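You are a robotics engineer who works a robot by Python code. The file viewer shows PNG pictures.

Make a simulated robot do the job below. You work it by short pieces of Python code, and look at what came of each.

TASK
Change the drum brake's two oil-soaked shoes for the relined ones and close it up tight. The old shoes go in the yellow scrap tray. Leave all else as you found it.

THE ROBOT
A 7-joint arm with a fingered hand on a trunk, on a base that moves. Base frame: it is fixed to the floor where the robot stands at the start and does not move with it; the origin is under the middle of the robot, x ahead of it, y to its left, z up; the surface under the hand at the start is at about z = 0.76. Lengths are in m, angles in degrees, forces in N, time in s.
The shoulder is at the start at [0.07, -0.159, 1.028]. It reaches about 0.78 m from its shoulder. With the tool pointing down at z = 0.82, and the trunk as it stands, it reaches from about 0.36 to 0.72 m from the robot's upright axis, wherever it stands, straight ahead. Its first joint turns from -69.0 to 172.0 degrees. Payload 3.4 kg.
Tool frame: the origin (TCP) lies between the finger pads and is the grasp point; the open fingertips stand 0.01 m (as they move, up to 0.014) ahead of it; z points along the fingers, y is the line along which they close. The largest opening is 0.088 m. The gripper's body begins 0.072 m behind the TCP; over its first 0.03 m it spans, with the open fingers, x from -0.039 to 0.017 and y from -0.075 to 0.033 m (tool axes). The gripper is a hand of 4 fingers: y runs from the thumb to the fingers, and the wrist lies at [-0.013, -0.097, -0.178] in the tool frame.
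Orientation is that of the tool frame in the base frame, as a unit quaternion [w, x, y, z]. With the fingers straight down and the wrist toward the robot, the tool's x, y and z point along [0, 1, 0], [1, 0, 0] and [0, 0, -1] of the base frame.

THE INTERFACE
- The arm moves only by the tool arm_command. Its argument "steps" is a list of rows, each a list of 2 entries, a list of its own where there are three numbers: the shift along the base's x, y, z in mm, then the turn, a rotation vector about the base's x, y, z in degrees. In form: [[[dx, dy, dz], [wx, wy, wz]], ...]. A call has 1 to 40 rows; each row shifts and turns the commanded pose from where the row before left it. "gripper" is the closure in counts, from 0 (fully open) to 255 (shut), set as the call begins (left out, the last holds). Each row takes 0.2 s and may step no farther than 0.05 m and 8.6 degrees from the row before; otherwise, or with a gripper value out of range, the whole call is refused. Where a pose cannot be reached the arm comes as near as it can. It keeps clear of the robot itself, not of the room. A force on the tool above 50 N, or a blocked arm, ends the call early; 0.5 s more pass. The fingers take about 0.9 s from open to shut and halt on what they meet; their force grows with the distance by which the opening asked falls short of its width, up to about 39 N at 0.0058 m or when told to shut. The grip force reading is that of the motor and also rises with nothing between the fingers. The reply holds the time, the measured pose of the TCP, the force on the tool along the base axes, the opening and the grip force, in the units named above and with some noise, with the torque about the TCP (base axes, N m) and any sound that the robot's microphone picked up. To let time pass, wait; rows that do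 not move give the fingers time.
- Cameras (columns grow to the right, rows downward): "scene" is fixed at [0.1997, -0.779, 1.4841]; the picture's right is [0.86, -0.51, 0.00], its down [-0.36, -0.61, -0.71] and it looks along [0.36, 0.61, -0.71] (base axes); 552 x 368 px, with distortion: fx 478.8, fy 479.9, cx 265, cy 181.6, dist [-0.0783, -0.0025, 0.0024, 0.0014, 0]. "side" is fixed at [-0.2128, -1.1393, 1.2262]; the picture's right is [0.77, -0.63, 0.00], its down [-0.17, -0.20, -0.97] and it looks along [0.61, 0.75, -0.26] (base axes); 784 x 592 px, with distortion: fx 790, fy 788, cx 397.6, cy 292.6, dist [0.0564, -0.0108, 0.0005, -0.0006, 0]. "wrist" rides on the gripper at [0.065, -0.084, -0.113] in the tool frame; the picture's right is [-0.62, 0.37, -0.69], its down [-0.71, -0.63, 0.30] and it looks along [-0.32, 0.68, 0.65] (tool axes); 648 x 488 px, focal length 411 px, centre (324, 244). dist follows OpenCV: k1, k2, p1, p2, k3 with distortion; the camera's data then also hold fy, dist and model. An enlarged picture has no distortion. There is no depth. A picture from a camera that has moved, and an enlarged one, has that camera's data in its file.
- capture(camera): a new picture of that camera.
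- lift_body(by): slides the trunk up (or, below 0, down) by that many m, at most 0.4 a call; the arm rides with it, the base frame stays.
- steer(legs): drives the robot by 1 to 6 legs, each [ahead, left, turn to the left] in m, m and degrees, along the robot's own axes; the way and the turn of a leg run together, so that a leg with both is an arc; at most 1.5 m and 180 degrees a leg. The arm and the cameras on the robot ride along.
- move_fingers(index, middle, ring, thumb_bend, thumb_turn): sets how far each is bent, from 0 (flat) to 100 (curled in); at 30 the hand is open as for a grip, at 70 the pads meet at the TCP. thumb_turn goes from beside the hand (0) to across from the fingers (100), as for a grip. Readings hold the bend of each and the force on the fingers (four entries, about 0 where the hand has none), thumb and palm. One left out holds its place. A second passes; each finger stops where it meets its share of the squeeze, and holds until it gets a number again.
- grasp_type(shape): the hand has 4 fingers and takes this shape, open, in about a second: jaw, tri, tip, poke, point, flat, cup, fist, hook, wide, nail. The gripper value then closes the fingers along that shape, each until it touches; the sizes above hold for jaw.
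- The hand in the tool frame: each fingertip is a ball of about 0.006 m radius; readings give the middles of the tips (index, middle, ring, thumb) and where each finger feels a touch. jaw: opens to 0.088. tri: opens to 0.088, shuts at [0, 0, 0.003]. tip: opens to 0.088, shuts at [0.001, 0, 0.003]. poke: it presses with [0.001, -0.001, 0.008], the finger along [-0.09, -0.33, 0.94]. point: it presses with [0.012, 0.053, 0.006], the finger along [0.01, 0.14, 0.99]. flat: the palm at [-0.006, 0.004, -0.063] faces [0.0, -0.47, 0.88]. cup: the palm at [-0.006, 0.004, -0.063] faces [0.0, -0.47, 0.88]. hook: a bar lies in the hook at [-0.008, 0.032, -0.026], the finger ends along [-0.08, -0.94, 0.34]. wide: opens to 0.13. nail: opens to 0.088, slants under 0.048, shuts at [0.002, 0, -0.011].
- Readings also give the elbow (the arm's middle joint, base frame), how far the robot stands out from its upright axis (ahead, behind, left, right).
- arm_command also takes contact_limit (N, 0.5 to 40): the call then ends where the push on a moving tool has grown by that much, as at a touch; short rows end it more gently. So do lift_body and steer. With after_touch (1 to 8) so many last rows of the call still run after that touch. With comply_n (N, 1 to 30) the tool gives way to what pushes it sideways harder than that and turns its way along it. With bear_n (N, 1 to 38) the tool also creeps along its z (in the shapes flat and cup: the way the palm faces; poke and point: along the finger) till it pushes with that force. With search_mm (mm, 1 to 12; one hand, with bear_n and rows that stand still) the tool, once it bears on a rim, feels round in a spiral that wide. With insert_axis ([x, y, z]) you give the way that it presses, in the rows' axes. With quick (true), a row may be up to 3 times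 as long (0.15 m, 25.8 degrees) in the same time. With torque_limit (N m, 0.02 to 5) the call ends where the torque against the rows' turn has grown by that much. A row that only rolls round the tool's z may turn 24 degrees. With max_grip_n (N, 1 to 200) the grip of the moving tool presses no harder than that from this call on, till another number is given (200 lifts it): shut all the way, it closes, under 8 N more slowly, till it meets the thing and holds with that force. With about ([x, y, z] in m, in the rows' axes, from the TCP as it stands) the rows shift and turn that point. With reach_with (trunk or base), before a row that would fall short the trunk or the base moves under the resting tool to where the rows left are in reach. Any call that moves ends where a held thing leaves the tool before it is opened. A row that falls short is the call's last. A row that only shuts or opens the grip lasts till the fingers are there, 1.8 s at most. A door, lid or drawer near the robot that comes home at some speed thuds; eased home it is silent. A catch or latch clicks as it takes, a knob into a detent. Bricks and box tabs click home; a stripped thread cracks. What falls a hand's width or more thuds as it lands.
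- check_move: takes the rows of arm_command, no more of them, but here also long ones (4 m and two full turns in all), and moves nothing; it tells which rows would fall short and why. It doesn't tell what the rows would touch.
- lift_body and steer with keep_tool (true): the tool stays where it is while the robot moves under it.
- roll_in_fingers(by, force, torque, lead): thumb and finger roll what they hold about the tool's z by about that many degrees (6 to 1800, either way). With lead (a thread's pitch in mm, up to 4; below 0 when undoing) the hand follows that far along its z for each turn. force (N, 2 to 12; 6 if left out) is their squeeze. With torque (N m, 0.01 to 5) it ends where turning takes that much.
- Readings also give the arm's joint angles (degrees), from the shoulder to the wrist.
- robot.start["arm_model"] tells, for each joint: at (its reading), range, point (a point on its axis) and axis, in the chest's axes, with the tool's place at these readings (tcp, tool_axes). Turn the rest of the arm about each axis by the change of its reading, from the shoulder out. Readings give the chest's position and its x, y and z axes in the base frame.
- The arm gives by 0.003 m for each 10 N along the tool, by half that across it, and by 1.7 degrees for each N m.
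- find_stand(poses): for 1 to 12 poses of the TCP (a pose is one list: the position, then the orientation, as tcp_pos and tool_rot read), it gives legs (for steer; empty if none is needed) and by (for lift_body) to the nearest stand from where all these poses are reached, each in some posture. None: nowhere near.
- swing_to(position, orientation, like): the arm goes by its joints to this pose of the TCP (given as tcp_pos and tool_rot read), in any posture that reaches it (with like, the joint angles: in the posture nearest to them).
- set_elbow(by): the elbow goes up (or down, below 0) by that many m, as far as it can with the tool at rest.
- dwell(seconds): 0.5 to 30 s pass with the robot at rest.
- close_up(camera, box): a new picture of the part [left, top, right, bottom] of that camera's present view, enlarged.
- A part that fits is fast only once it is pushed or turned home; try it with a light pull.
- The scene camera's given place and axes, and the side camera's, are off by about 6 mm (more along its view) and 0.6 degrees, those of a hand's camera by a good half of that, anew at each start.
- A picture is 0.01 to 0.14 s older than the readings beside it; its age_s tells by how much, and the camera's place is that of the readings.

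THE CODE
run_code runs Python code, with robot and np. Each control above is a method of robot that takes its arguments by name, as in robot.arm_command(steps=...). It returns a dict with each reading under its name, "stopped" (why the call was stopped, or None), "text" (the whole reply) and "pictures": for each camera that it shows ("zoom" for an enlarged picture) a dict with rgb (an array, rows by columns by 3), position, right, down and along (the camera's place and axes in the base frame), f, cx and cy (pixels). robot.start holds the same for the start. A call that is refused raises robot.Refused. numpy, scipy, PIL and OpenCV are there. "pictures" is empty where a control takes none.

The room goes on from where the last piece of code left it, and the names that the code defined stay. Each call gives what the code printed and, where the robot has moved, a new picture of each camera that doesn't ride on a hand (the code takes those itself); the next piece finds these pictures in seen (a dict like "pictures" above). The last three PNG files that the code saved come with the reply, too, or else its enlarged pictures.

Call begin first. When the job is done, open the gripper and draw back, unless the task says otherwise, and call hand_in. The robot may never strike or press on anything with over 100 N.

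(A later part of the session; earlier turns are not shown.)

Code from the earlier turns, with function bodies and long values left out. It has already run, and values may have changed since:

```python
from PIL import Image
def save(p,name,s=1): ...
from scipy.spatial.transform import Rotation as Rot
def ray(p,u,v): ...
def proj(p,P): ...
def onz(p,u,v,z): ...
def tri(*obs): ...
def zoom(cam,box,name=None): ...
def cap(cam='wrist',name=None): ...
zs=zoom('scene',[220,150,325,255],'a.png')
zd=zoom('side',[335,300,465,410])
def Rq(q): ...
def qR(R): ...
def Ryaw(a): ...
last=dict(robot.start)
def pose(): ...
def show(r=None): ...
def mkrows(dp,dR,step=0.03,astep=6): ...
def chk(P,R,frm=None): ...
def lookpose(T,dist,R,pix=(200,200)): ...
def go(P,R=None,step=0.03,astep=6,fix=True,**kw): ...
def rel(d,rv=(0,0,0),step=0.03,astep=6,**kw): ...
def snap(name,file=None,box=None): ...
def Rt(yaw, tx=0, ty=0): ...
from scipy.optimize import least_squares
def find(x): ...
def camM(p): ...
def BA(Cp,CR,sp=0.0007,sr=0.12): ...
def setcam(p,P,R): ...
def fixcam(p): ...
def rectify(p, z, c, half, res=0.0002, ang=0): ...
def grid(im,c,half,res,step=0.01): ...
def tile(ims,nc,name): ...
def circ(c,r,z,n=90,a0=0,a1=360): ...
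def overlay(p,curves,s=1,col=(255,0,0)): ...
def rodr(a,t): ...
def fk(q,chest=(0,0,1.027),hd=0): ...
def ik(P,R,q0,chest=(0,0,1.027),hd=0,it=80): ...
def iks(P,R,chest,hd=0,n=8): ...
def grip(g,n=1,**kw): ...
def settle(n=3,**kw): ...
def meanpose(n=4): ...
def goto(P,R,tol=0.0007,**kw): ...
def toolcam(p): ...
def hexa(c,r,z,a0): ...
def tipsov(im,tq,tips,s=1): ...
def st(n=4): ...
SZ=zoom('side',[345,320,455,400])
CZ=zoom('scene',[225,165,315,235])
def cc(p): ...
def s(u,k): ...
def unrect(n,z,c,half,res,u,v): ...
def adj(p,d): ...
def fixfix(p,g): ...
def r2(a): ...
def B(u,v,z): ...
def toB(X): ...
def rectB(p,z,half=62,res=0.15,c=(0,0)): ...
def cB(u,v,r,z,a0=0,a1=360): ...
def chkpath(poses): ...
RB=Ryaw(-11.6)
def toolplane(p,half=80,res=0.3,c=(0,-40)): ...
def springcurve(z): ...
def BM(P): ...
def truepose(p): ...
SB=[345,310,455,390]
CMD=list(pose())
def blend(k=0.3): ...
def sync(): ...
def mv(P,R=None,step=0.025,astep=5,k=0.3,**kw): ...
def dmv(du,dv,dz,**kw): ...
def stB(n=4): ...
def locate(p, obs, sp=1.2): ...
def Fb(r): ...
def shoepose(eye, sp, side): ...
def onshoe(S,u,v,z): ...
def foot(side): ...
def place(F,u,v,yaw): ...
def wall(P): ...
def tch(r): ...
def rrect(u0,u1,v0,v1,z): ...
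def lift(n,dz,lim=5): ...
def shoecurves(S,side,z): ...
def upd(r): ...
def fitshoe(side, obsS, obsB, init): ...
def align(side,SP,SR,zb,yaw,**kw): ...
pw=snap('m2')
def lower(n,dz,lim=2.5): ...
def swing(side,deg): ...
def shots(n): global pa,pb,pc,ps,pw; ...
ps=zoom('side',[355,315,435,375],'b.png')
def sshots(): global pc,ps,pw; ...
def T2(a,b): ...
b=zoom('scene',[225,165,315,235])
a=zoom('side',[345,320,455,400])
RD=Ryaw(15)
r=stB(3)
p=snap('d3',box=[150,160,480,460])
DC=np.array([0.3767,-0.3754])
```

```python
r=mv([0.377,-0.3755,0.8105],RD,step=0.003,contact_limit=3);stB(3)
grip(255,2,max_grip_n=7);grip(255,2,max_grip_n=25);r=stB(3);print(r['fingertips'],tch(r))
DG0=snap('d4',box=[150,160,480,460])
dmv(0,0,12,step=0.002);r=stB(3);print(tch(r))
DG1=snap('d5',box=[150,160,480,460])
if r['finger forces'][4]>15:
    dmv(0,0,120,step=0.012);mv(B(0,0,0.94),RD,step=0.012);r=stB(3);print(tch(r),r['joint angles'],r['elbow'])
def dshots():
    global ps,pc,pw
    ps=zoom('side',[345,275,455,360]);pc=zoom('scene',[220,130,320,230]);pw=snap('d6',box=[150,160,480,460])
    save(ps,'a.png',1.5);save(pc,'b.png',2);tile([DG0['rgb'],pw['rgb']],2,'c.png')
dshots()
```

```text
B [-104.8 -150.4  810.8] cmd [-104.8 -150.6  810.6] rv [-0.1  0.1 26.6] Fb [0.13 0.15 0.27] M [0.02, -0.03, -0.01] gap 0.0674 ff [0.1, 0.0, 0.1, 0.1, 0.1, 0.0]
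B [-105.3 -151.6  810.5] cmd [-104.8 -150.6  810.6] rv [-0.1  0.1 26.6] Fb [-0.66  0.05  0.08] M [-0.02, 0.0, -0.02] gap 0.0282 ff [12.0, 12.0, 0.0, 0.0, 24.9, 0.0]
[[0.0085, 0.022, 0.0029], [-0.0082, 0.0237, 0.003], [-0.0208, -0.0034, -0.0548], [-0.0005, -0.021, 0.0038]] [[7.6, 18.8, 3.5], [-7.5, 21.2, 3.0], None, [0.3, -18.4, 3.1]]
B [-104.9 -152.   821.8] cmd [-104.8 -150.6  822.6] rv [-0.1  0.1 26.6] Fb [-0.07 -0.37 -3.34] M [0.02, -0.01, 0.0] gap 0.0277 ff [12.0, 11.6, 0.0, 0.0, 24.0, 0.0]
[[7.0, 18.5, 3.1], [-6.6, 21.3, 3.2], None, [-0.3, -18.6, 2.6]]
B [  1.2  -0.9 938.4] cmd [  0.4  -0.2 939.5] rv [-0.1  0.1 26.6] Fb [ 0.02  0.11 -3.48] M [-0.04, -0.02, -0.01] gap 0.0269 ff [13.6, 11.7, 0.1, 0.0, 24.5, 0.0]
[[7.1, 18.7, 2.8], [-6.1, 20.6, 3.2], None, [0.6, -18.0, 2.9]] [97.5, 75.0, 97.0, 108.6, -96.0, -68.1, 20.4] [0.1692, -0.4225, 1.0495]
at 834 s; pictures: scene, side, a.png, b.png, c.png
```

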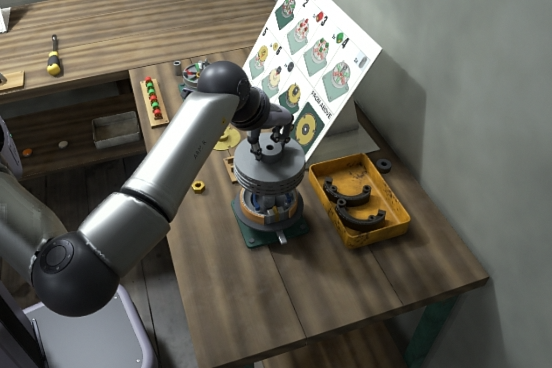

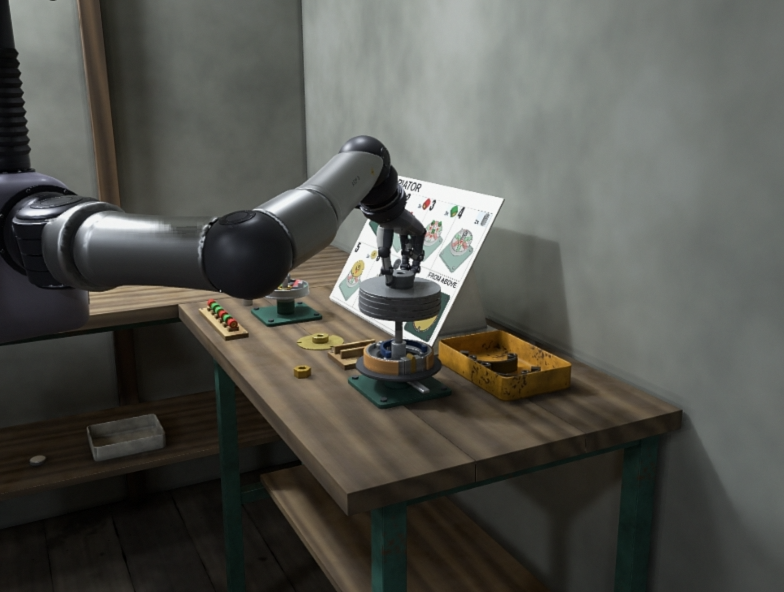

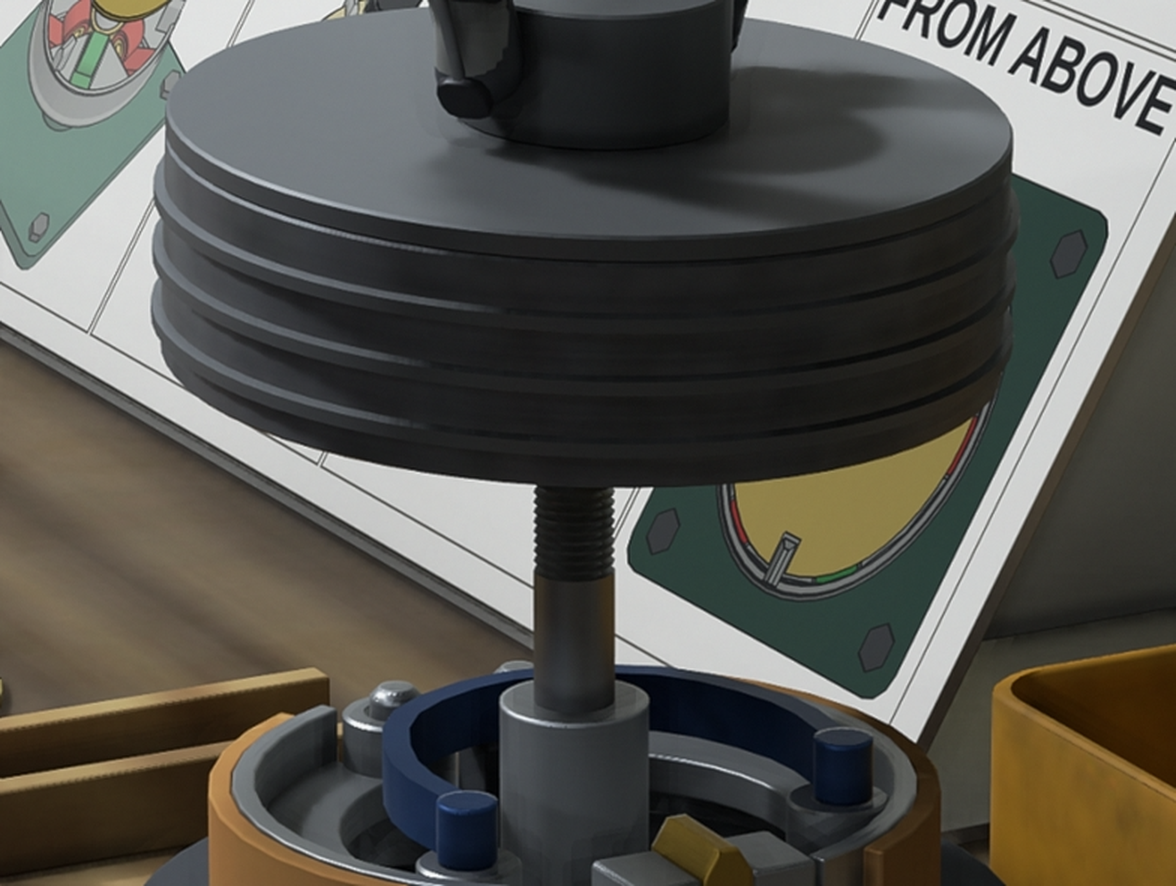

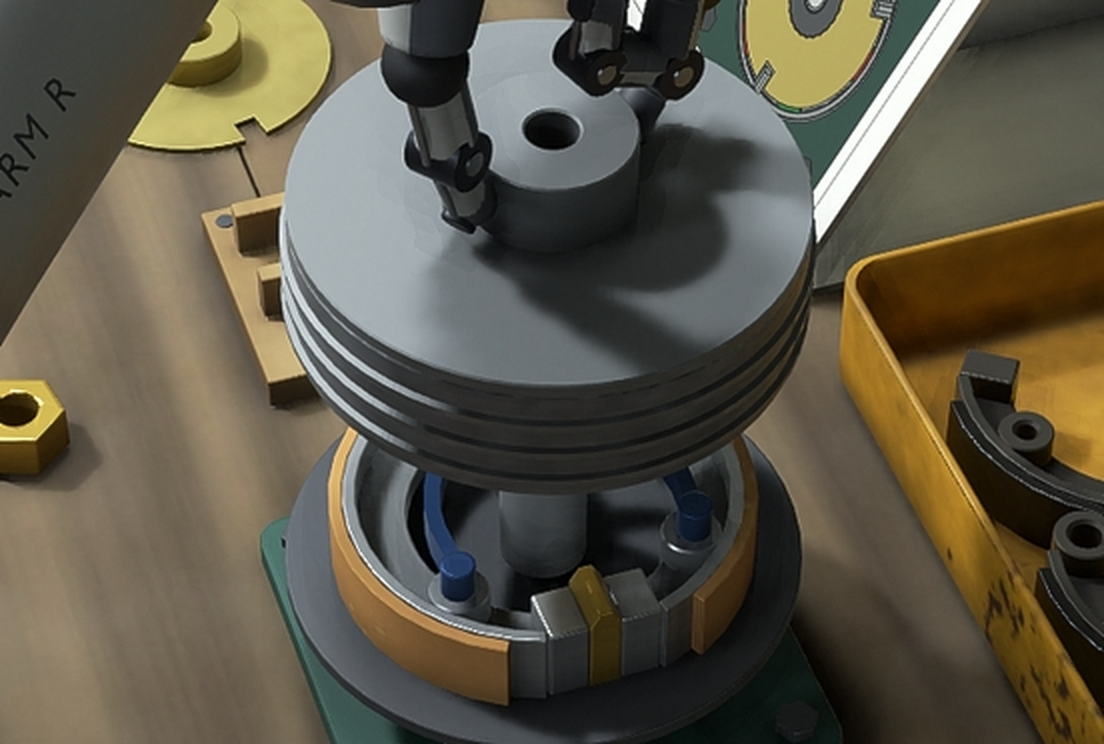

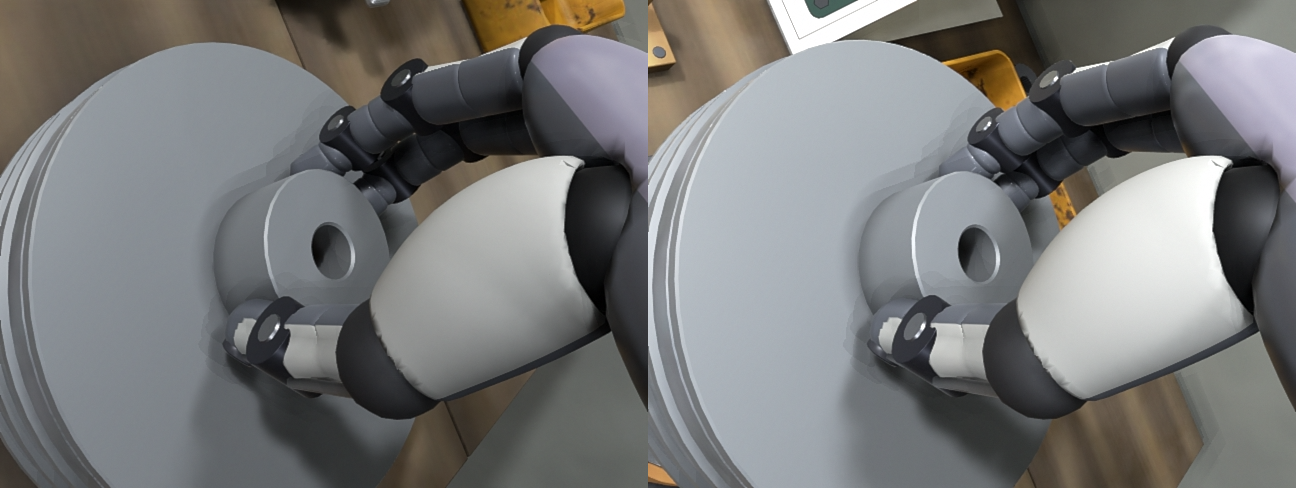

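```python
from scipy.ndimage import map_coordinates,gaussian_filter
def edgepts(p,curve,rng_=6):
    g=[gaussian_filter(p['rgb'][...,c].astype(float),0.8) for c in range(3)]
    uv=proj(p,curve);t=np.gradient(uv,axis=0);n=np.c_[-t[:,1],t[:,0]];n/=np.linalg.norm(n,axis=1)[:,None]
    k=np.arange(-rng_,rng_+0.01,0.25);S=uv[:,None]+k[None,:,None]*n[:,None]
    I=np.stack([map_coordinates(c,[S[...,1],S[...,0]],order=1,cval=np.nan) for c in g],-1)
    G=np.linalg.norm(np.gradient(I,axis=1),axis=2)*4;G=np.nan_to_num(G);j=G.argmax(1)
    w=(G.max(1)>3)&(j>1)&(j<len(k)-2)
    return uv+k[j][:,None]*n,n,w
def ring(r,h,a0,a1,n=50):
    a=np.radians(np.linspace(a0,a1,n));return np.c_[r*np.cos(a),r*np.sin(a),np.full(n,h)]*1e-3
def fitdrum(items,x0,dims,free=False):
    # x: centre of the top face (mm, base), tilt x, y (deg); items: (picture, ring name, a0, a1)
    keys=list(dims);x=np.r_[x0,np.array([dims[k] for k in keys]).ravel()]
    def curves(x):
        R=Rot.from_rotvec([x[3],x[4],0],degrees=True);d=dict(zip(keys,x[5:].reshape(-1,2)))
        return [x[:3]*1e-3+R.apply(ring(*d[k],a0,a1)) for p,k,a0,a1 in items]
    xi=x.copy()
    for rg in (10,6,4,3):
        E=[edgepts(it[0],c,rg) for it,c in zip(items,curves(x))]
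        def f(x):
            r=[np.sum((proj(it[0],c)-e)*n,1)*w for it,c,(e,n,w) in zip(items,curves(x),E)]
            pr=np.r_[(x[:5]-xi[:5])*np.array([0.01,0.01,3,100,100]),(x[5:]-xi[5:])*0.3] if free else (x[5:]-xi[5:])*100
            return np.concatenate(r+[pr])
        so=least_squares(f,x,loss='cauchy',f_scale=0.7);x=so.x
    print('centre B',toB(x[:3]*1e-3).round(2),'tilt xy',x[3:5].round(2),'med',np.median(np.abs(so.fun[so.fun!=0])).round(2))
    return x,dict(zip(keys,x[5:].reshape(-1,2).round(2))),curves(x)
def ditems(qs,qc): return [(qs,'top',-35,135),(qs,'bot',190,275),(qc,'top',-25,145),(qc,'top',160,320),(qc,'hole',0,360),(qs,'top',150,310)]
q0s,q0c=fixfix(zd,'side'),fixfix(zs,'scene')
it0=[i for i in ditems(q0s,q0c) if i[1]=='top']+[(q0s,'hub',160,300),(q0c,'hub',160,320)]
x0,dims0,cv0=fitdrum(it0,[510,-249,841.5,0,0],{'top':(60,0),'hub':(19,19)},True);print(dims0)
r=dmv(0,0,-44,step=0.006,contact_limit=4);r=stB(3)
def dfit():
    global ps,pc,xd
    ps=zoom('side',[345,285,455,370]);pc=zoom('scene',[225,145,315,225]);qs,qc=fixfix(ps,'side'),fixfix(pc,'scene')
    it=[i for i in ditems(qs,qc) if i[1]=='top']+[(qs,'hub',230,310),(qc,'hub',230,330)]
    P=pose()[0]*1e3
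    xd,_,cv=fitdrum(it,[P[0],P[1],P[2]-12.5,0,0],dims0)
    Image.fromarray(overlay(qs,[c for i,c in zip(it,cv) if i[0] is qs],1.5)).save('a.png');Image.fromarray(overlay(qc,[c for i,c in zip(it,cv) if i[0] is qc],2)).save('b.png')
dfit()
```

```text
centre B [ -0.16   0.54 841.48] tilt xy [ 0.   -0.36] med 0.25
{'top': array([60.31, -1.39]), 'hub': array([19.57, 18.23])}
B [  1.5  -1.2 895.5] cmd [  0.4  -0.2 895.5] rv [-0.1  0.1 26.6] Fb [ 0.    0.14 -3.46] M [0.01, 0.03, 0.01] gap 0.0269 ff [13.5, 11.8, 0.0, 0.0, 24.5, 0.0]
centre B [  1.36  -2.83 882.23] tilt xy [2.32 0.45] med 0.25
at 837 s; pictures: scene, side, a.png, b.png
```

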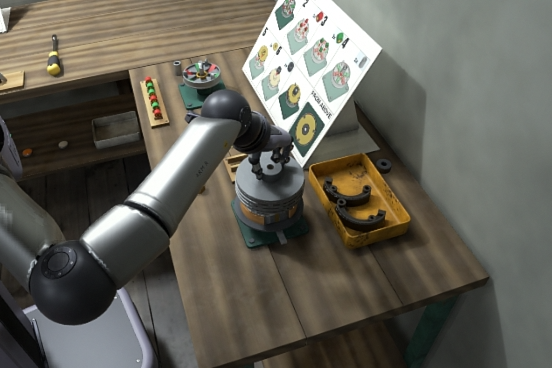

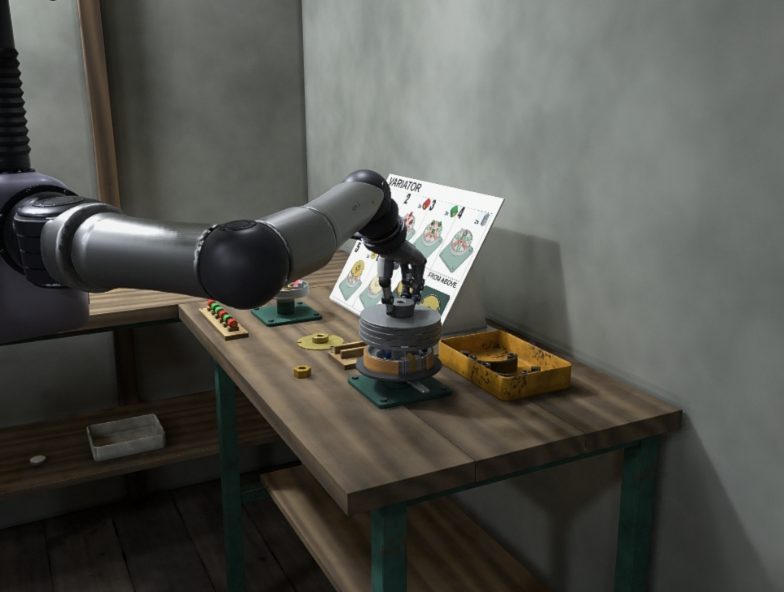

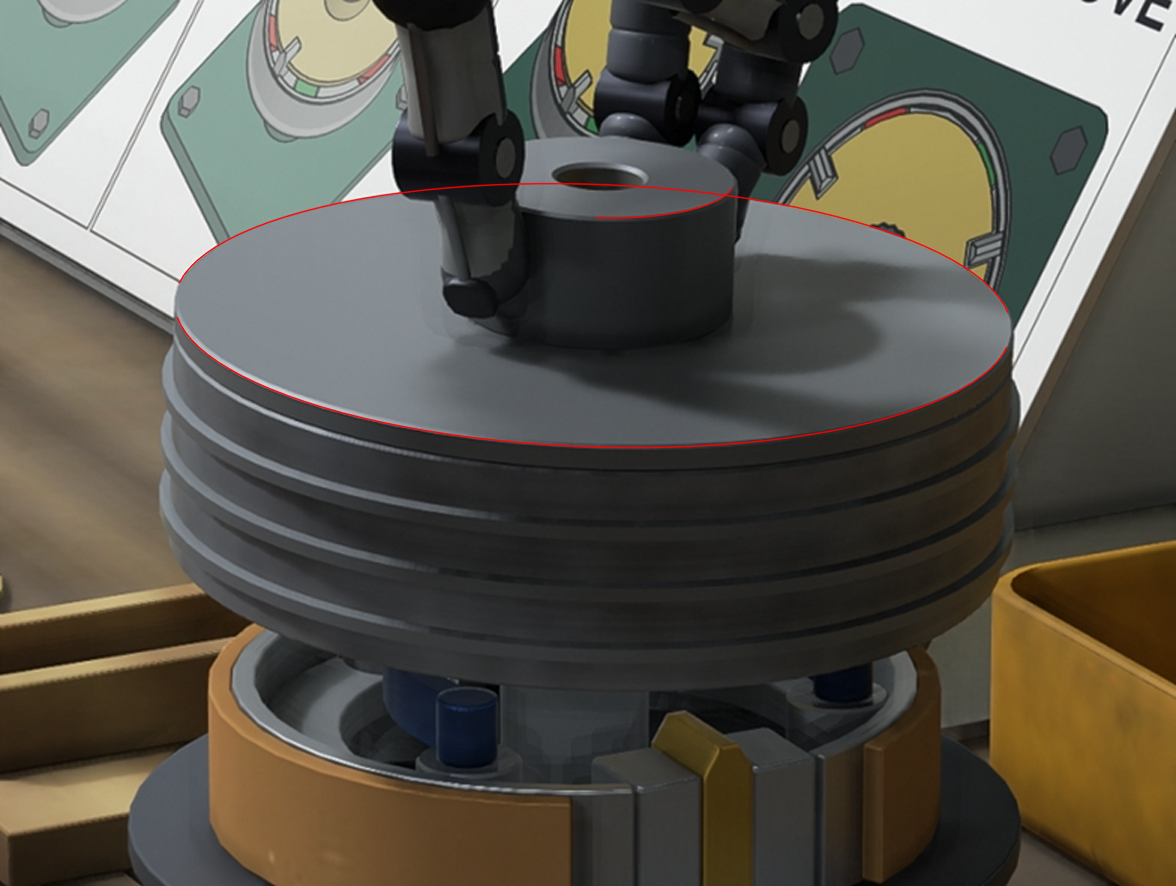

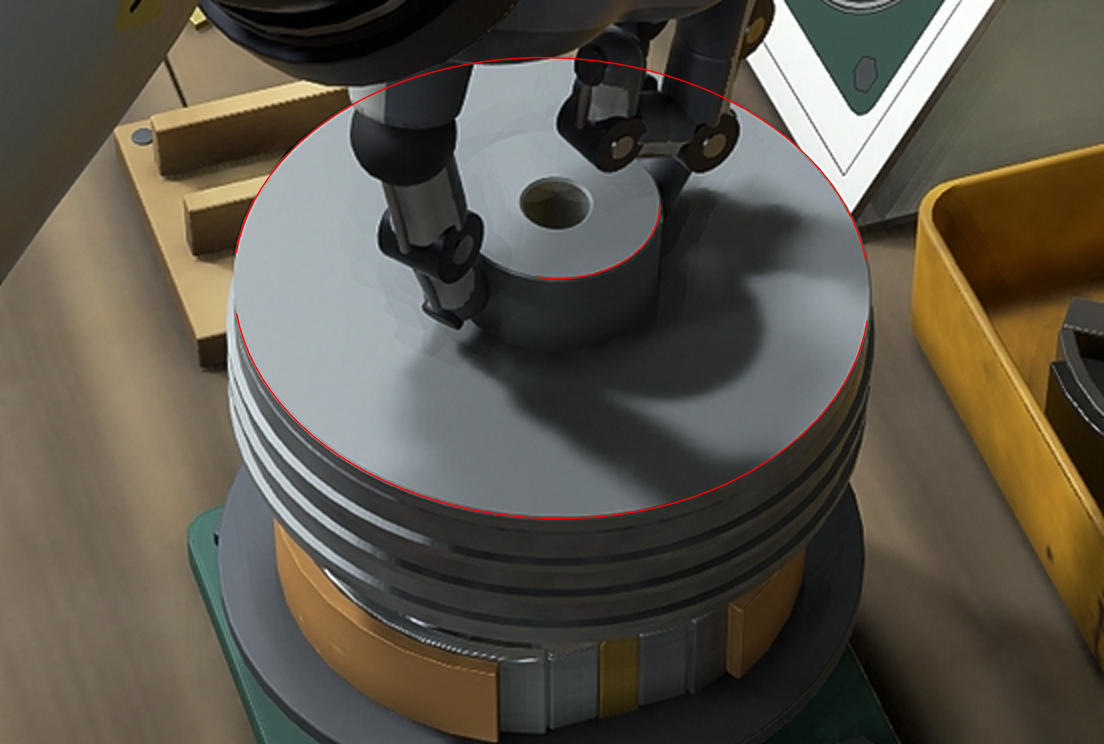

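```python
def dcorr(dz=0):
    dR=Rot.from_rotvec([x0[3]-xd[3],(x0[4]*0.5)-xd[4],0],degrees=True);c=xd[:3]*1e-3;t=np.r_[x0[:2],xd[2]+dz]*1e-3
    mv(t+dR.apply(CMD[0]-c),dR*CMD[1],step=0.002,astep=1,k=0,contact_limit=4);return stB(3)
dcorr();dfit()
```

```text
B [ -0.9   4.6 894.7] cmd [ -1.4   3.6 895.4] rv [-2.6  0.1 26.7] Fb [ 0.06 -0.26 -3.58] M [0.03, -0.01, -0.01] gap 0.0267 ff [12.1, 11.6, 0.1, 0.0, 24.0, 0.1]
centre B [  0.06   1.53 883.26] tilt xy [-0.12 -0.37] med 0.25
at 840 s; pictures: scene, side, a.png, b.png
```

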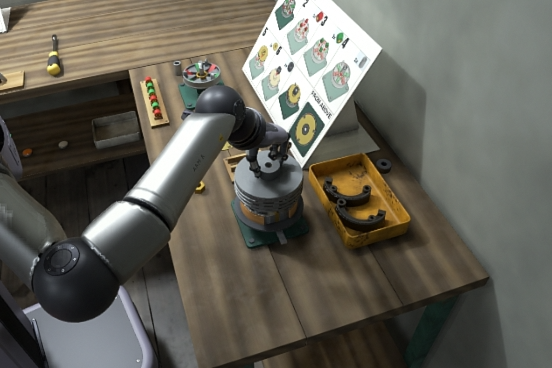

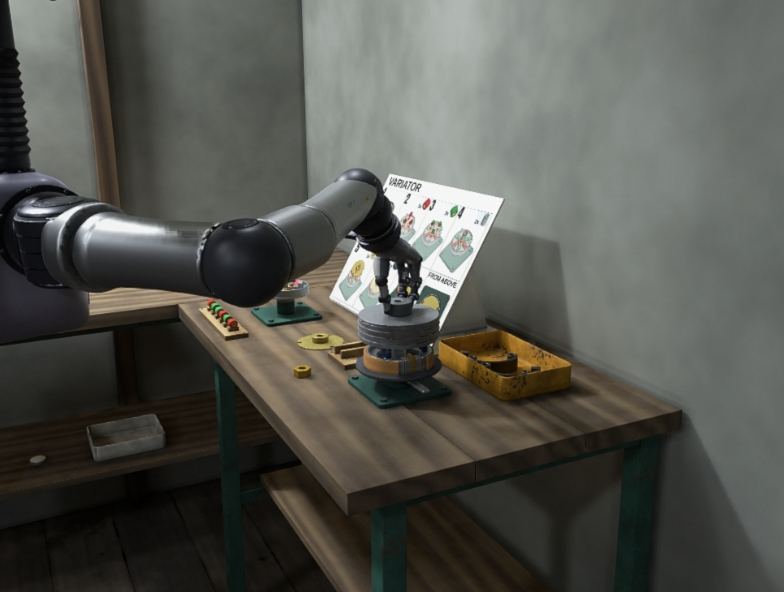

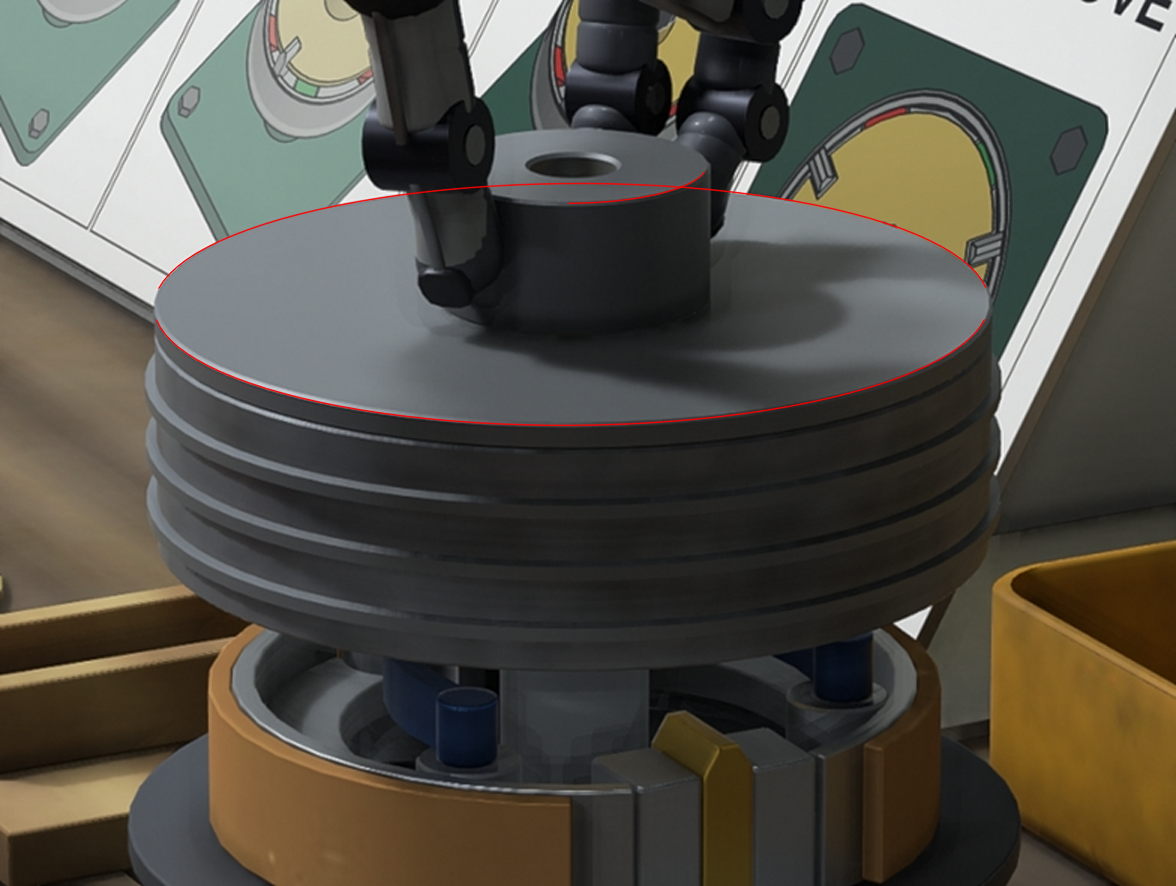

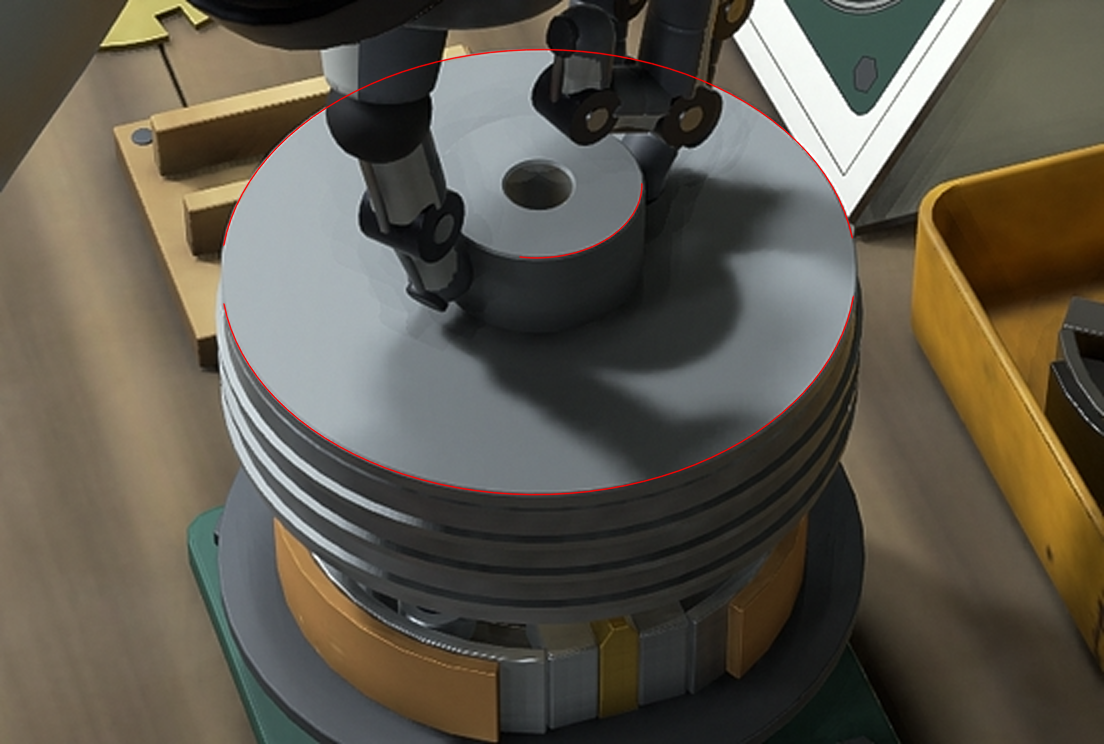

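```python
dmv(-0.15,-0.8,0)
ok=lower(6,4,lim=-1.0);print(ok);dfit()
```

```text
B [ -1.3   2.2 892.2] cmd [ -1.5   2.8 891.4] rv [-2.6  0.1 26.7] Fb [-0.06  0.44 -3.76] M [0.02, 0.0, -0.01] gap 0.0266 ff [11.6, 12.7, 0.0, 0.1, 24.6, 0.0]
    [[7.2, 18.3, 2.8], [-8.5, 20.8, 3.3], None, [-0.1, -18.0, 2.4]]
B [ -2.5   2.4 888. ] cmd [ -1.5   2.8 887.4] rv [-2.6  0.1 26.7] Fb [ 0.05 -0.18 -3.54] M [-0.02, 0.01, 0.0] gap 0.0266 ff [11.6, 12.6, 0.0, 0.0, 24.6, 0.0]
    [[7.1, 17.9, 2.9], [-8.3, 21.2, 2.8], None, [0.1, -17.7, 3.1]]
B [ -3.3   2.9 882.7] cmd [ -1.5   2.8 883.4] rv [-2.4 -0.  26.5] Fb [ 0.42  1.75 -3.38] M [0.0, 0.0, -0.01] gap 0.0264 ff [11.9, 12.8, 0.0, 0.0, 23.7, 0.0]
    [[6.7, 18.0, 2.9], [-7.5, 20.7, 4.4], None, [-1.6, -18.1, 3.1]]
B [ -1.6   0.9 880.2] cmd [ -1.5   3.2 879.4] rv [-2.5 -0.1 26.7] Fb [ 0.42  1.71 -2.91] M [0.02, 0.0, 0.0] gap 0.0266 ff [12.9, 12.0, 0.0, 0.0, 23.4, 0.0]
    [[8.0, 18.6, 2.4], [-7.0, 20.7, 4.2], None, [0.9, -17.9, 3.5]]
B [ -0.5   3.1 877.6] cmd [ -1.5   3.5 875.4] rv [-2.5 -0.1 26.7] Fb [ 0.02  0.05 -3.75] M [-0.01, 0.02, 0.0] gap 0.0263 ff [11.6, 12.8, 0.0, 0.0, 24.4, 0.0]
    [[7.5, 19.3, 3.1], [-6.9, 20.6, 3.8], None, [0.2, -17.5, 2.5]]
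B [ -2.8   3.2 872.8] cmd [ -1.5   3.5 871.4] rv [-2.5 -0.1 26.7] Fb [-0.05  0.03 -3.44] M [0.0, 0.01, 0.0] gap 0.0263 ff [11.6, 12.8, 0.0, 0.1, 24.3, 0.0]
    [[6.9, 18.4, 3.0], [-6.9, 21.2, 3.9], None, [0.2, -17.6, 3.3]]
True
centre B [ -0.53   0.71 860.06] tilt xy [1.07 0.46] med 0.25
at 852 s; pictures: scene, side, a.png, b.png
```

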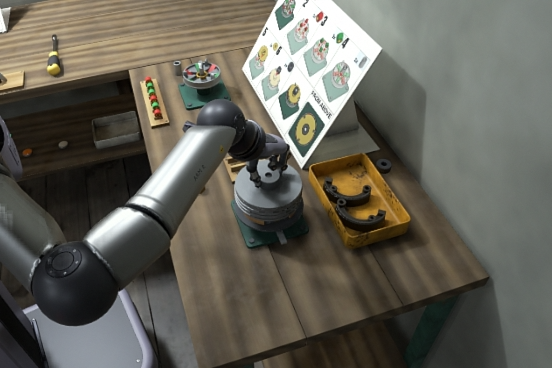

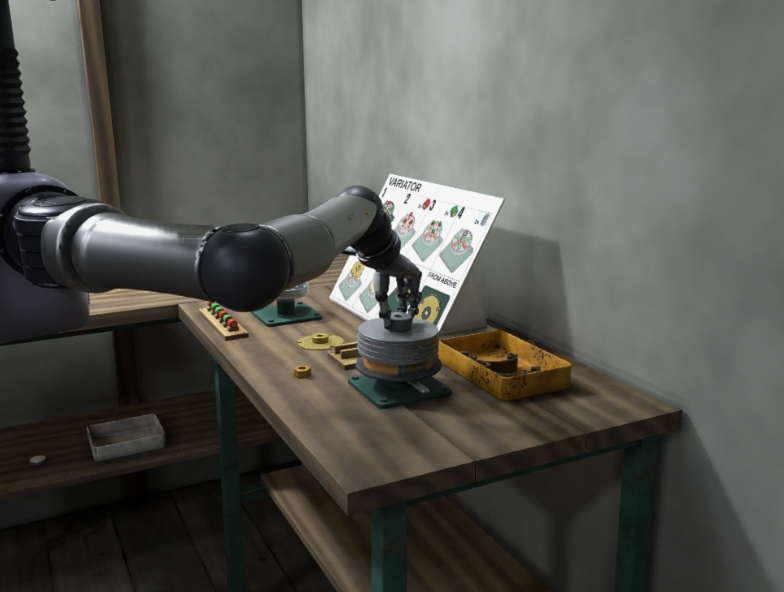

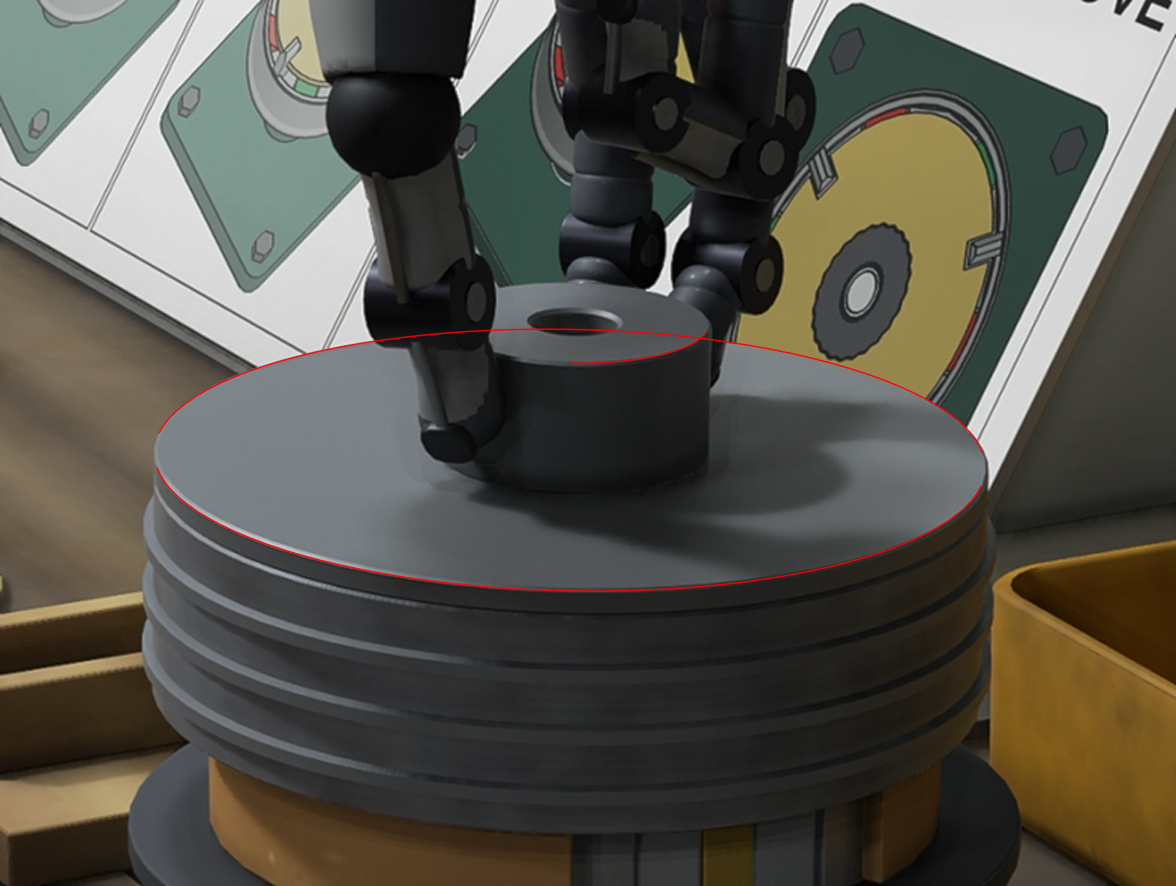

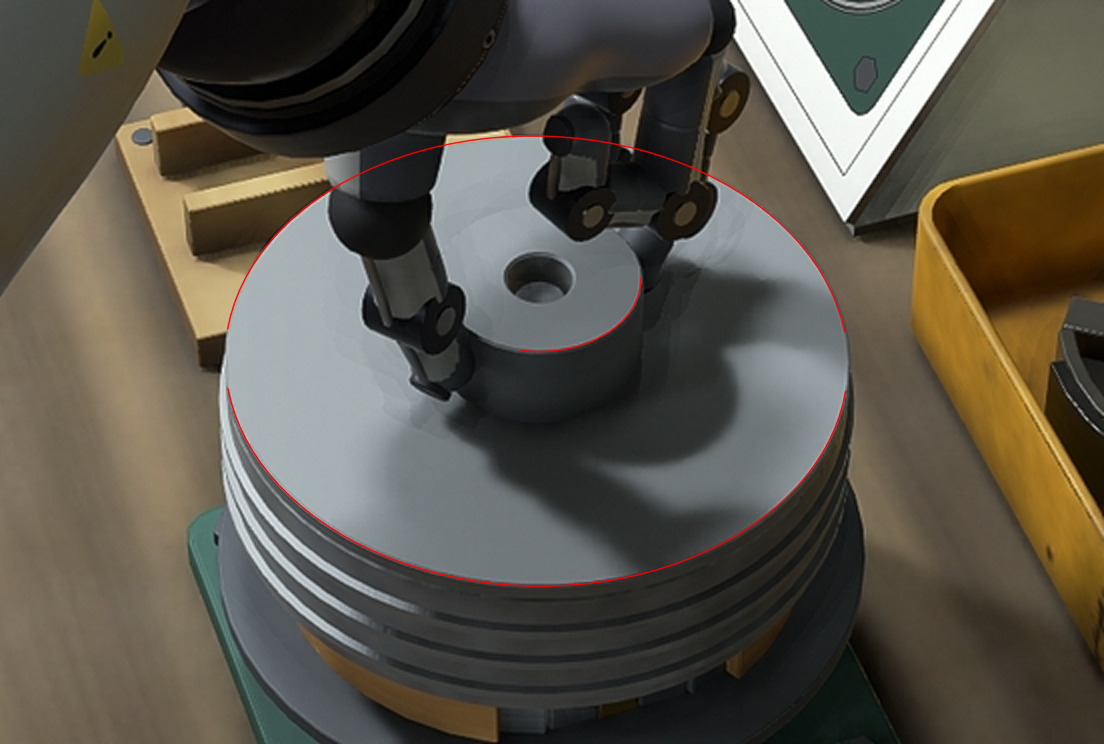

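```python
dcorr()
ok=lower(4,4,lim=-1.0)
if ok: ok=lower(5,1.2,lim=0.0)
print(ok);dfit()
```

```text
B [ -1.7   3.7 872.8] cmd [ -1.3   3.5 871.3] rv [-3.5 -0.3 26.6] Fb [ 0.04 -0.02 -3.42] M [0.04, 0.0, 0.01] gap 0.0263 ff [11.6, 12.9, 0.0, 0.0, 24.4, 0.1]
B [ -2.1   3.4 868.1] cmd [ -1.3   3.5 867.3] rv [-3.5 -0.3 26.6] Fb [-0.27  0.02 -3.73] M [0.04, 0.01, 0.01] gap 0.0267 ff [12.8, 12.0, 0.0, 0.0, 24.4, 0.1]
    [[5.8, 18.7, 2.9], [-6.3, 20.2, 4.5], None, [0.9, -18.0, 3.0]]
B [ -1.9   3.2 865.3] cmd [ -1.3   3.5 863.3] rv [-3.4 -0.4 26.7] Fb [-0.35 -0.5  -3.29] M [0.03, 0.03, 0.01] gap 0.0267 ff [12.8, 12.0, 0.0, 0.0, 24.5, 0.1]
    [[5.6, 18.5, 3.4], [-7.0, 20.2, 4.2], None, [0.3, -17.0, 2.9]]
B [ -3.1   3.2 859.8] cmd [ -1.3   3.5 859.3] rv [-3.4 -0.4 26.7] Fb [ 0.3   0.27 -3.63] M [-0.02, 0.02, 0.02] gap 0.0266 ff [11.8, 13.5, 0.0, 0.0, 24.8, 0.0]
    [[7.4, 17.9, 3.2], [-6.7, 19.4, 3.1], None, [-0.8, -18.3, 3.4]]
B [ -2.2   2.3 855. ] cmd [ -1.3   3.5 855.3] rv [-3.4 -0.4 26.7] Fb [-0.25  0.18 -3.62] M [0.04, 0.02, -0.01] gap 0.0266 ff [12.0, 11.7, 0.0, 0.1, 23.7, 0.0]
    [[7.2, 18.9, 4.2], [-7.7, 20.0, 2.1], None, [1.3, -19.1, 3.2]]
B [ -2.2   3.9 855.5] cmd [ -1.3   3.5 854.1] rv [-3.4 -0.4 26.7] Fb [-0.23  0.09 -3.39] M [0.01, -0.02, -0.01] gap 0.0265 ff [11.1, 13.3, 0.0, 0.2, 25.0, 0.0]
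    [[7.1, 17.8, 3.0], [-7.6, 20.4, 3.3], None, [-0.5, -19.6, 2.8]]
B [ -2.4   3.5 854.8] cmd [ -1.3   3.5 852.9] rv [-3.4 -0.4 26.7] Fb [ 0.21  0.14 -2.74] M [0.02, 0.03, -0.02] gap 0.0265 ff [11.3, 13.4, 0.0, 0.0, 24.9, 0.1]
    [[7.0, 17.6, 3.1], [-8.3, 19.8, 3.2], None, [-0.6, -19.1, 2.6]]
B [ -2.1   3.6 855.2] cmd [ -1.3   3.5 851.7] rv [-3.4 -0.4 26.6] Fb [-0.32 -0.38 -1.67] M [0.04, 0.0, 0.0] gap 0.0265 ff [11.0, 13.6, 0.0, 0.0, 25.4, 0.0]
    [[6.8, 18.2, 3.1], [-7.7, 20.4, 2.2], None, [0.0, -19.0, 2.8]]
B [ -2.2   3.5 855. ] cmd [ -1.3   3.5 850.5] rv [-3.4 -0.4 26.7] Fb [0.8  0.58 0.95] M [0.03, 0.02, 0.02] gap 0.0266 ff [12.0, 13.8, 0.0, 0.1, 24.8, 0.0]
    [[6.8, 17.6, 2.1], [-7.9, 20.3, 3.0], None, [0.4, -19.1, 3.1]]
False
centre B [ -0.27   0.28 841.61] tilt xy [-0.05 -0.51] med 0.25
at 866 s; pictures: scene, side, a.png, b.png
```

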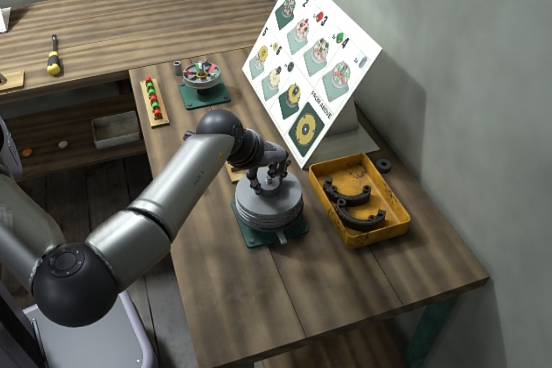

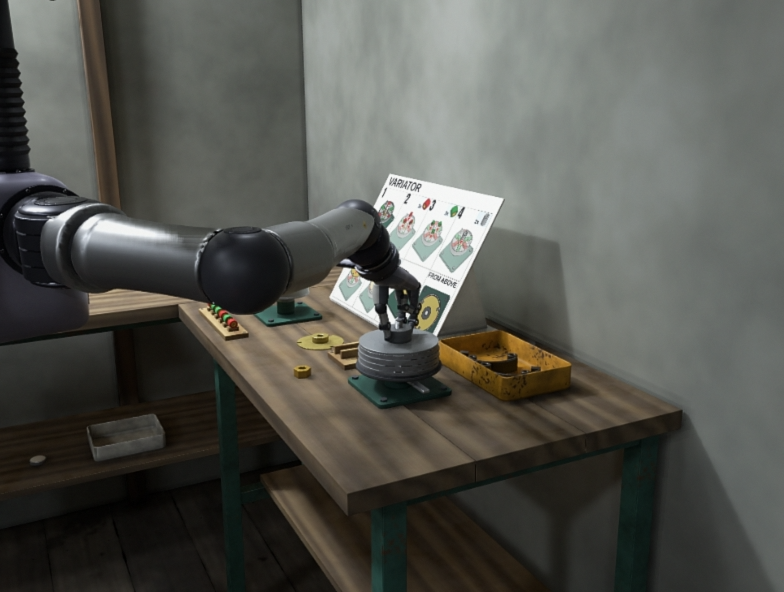

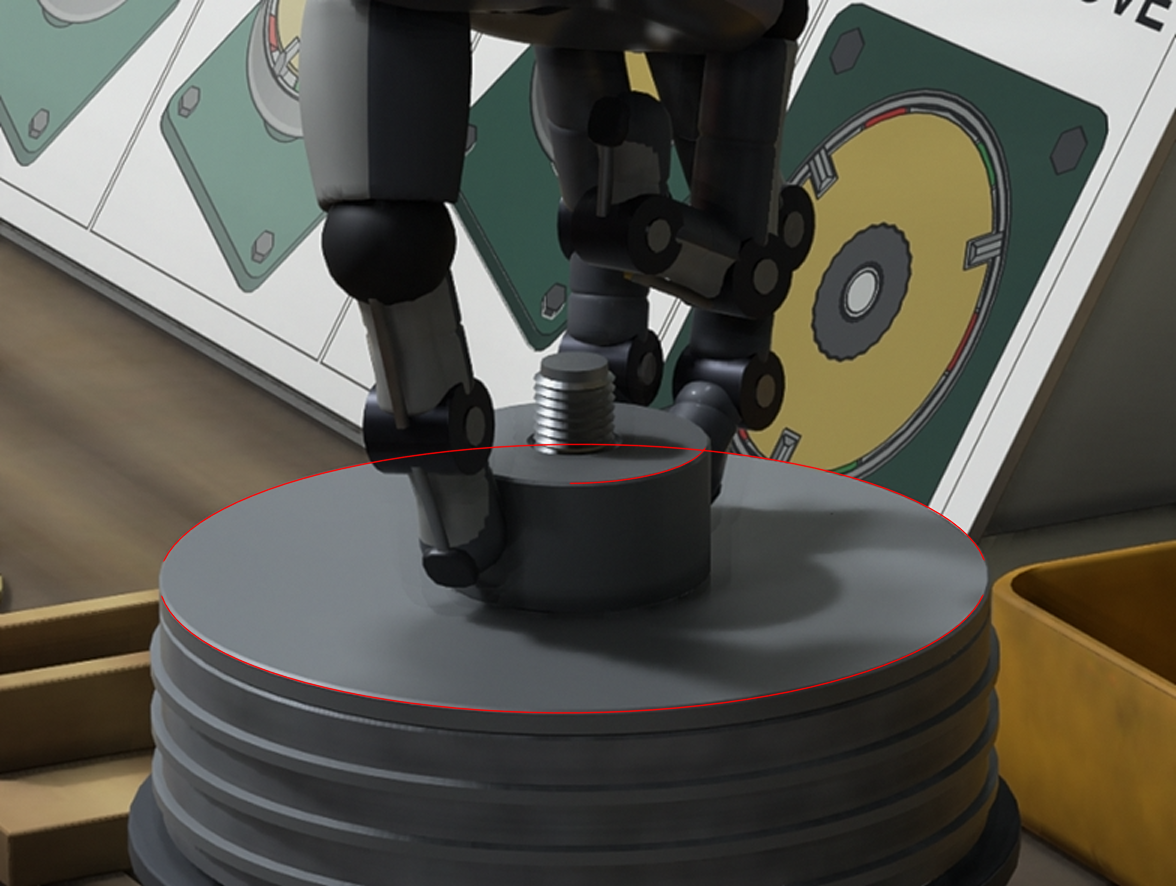

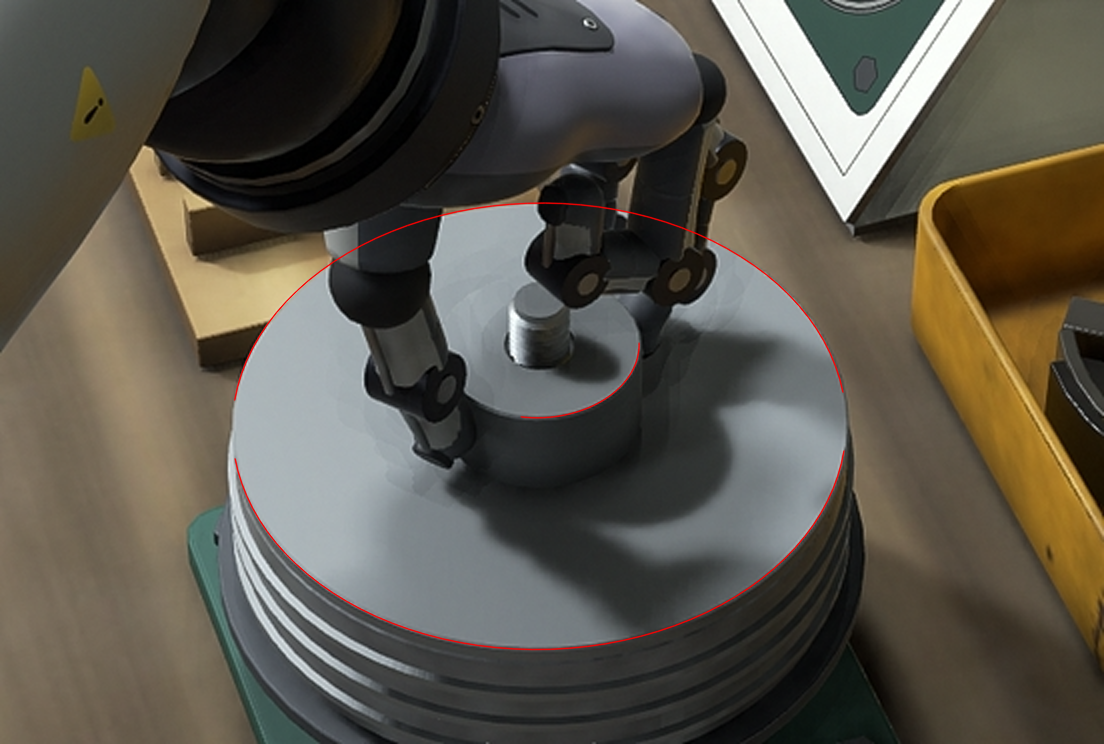

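```python
print(pose()); print(CMD)
```

```text
(array([ 0.5086, -0.2451,  0.855 ]), Rotation.from_matrix(array([[-0.2601,  0.9654,  0.0202],
                            [ 0.9638,  0.2609, -0.0558],
                            [-0.0591,  0.005 , -0.9982]])))
[array([ 0.5094, -0.2453,  0.8505]), Rotation.from_matrix(array([[-0.2578,  0.966 ,  0.0209],
                            [ 0.9641,  0.2586, -0.0598],
                            [-0.0632,  0.0048, -0.998 ]]))]
at 866 s; pictures: none, as the robot has not moved
```

```python
r=grip(60,3); r=stB(3)
sync()
r=dmv(0,0,15,step=0.005,contact_limit=4); r=stB(2)
r=dmv(0,0,55,step=0.015); 
r=mv(CMD[0],Ryaw(15)); r=stB(2)
print(r['text'])
zoom('side',[335,300,465,410],'a.png'); zoom('scene',[220,150,325,255],'b.png')
```

```text
B [ -3.    2.6 854.5] cmd [ -1.3   3.5 850.5] rv [-3.4 -0.4 26.6] Fb [-0.14 -0.37  0.28] M [-0.03, 0.02, -0.02] gap 0.0684 ff [0.1, 0.0, 0.0, 0.1, 0.1, 0.0]
B [ -2.8   3.2 866.6] cmd [ -3.    2.6 869.5] rv [-3.4 -0.4 26.6] Fb [-0.07 -0.04  0.16] M [-0.01, -0.03, 0.0] gap 0.0684 ff [0.0, 0.1, 0.0, 0.1, 0.0, 0.1]
B [ -3.2   1.7 922. ] cmd [ -3.    2.4 923.7] rv [-0.4 -0.2 26.7] Fb [-0.29 -0.2   0.27] M [0.0, 0.01, 0.01] gap 0.0684 ff [0.0, 0.1, 0.1, 0.0, 0.1, 0.1]
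time_s: 874.0
tcp_pos: [0.5072, -0.2467, 0.922]
tool_rot: [0.004, 0.608, 0.794, -0.001]
force: [0.3, -0.1, 0.3]
mean force: [-0.32, -0.14, 0.27]
moment: [0.0, 0.01, 0.01]
finger_gap: 0.0684
grasp_force: 0.1
shape: tri
bend: [40.0, 39.0, 95.0, 39.0, 99.0]
finger forces: [0.0, 0.1, 0.1, 0.0, 0.1, 0.1]
fingertips: [[0.0082, 0.039, 0.0032], [-0.0081, 0.0401, 0.0031], [-0.0213, -0.0059, -0.0457], [-0.0003, -0.0395, 0.0037]]
joint angles: [99.3, 75.9, 91.7, 110.3, -97.7, -64.5, 21.8]
elbow: [0.1633, -0.4262, 1.0539]
joints allow a turn about the tool's z of: [210.0, -160.0]
trunk travel left (down, up): [-0.657, 0.183]
robot x, y, heading: [0.0004, -0.0007, -0.0]
stands out: [0.571, 0.225, 0.225, 0.489]
chest position: [0.0007, -0.0015, 1.0337]
chest axes: [[1.0, 0.0, -0.0004], [0.0, 1.0, 0.0016], [0.0004, -0.0016, 1.0]]
at 874 s; pictures: scene, side, a.png, b.png
```

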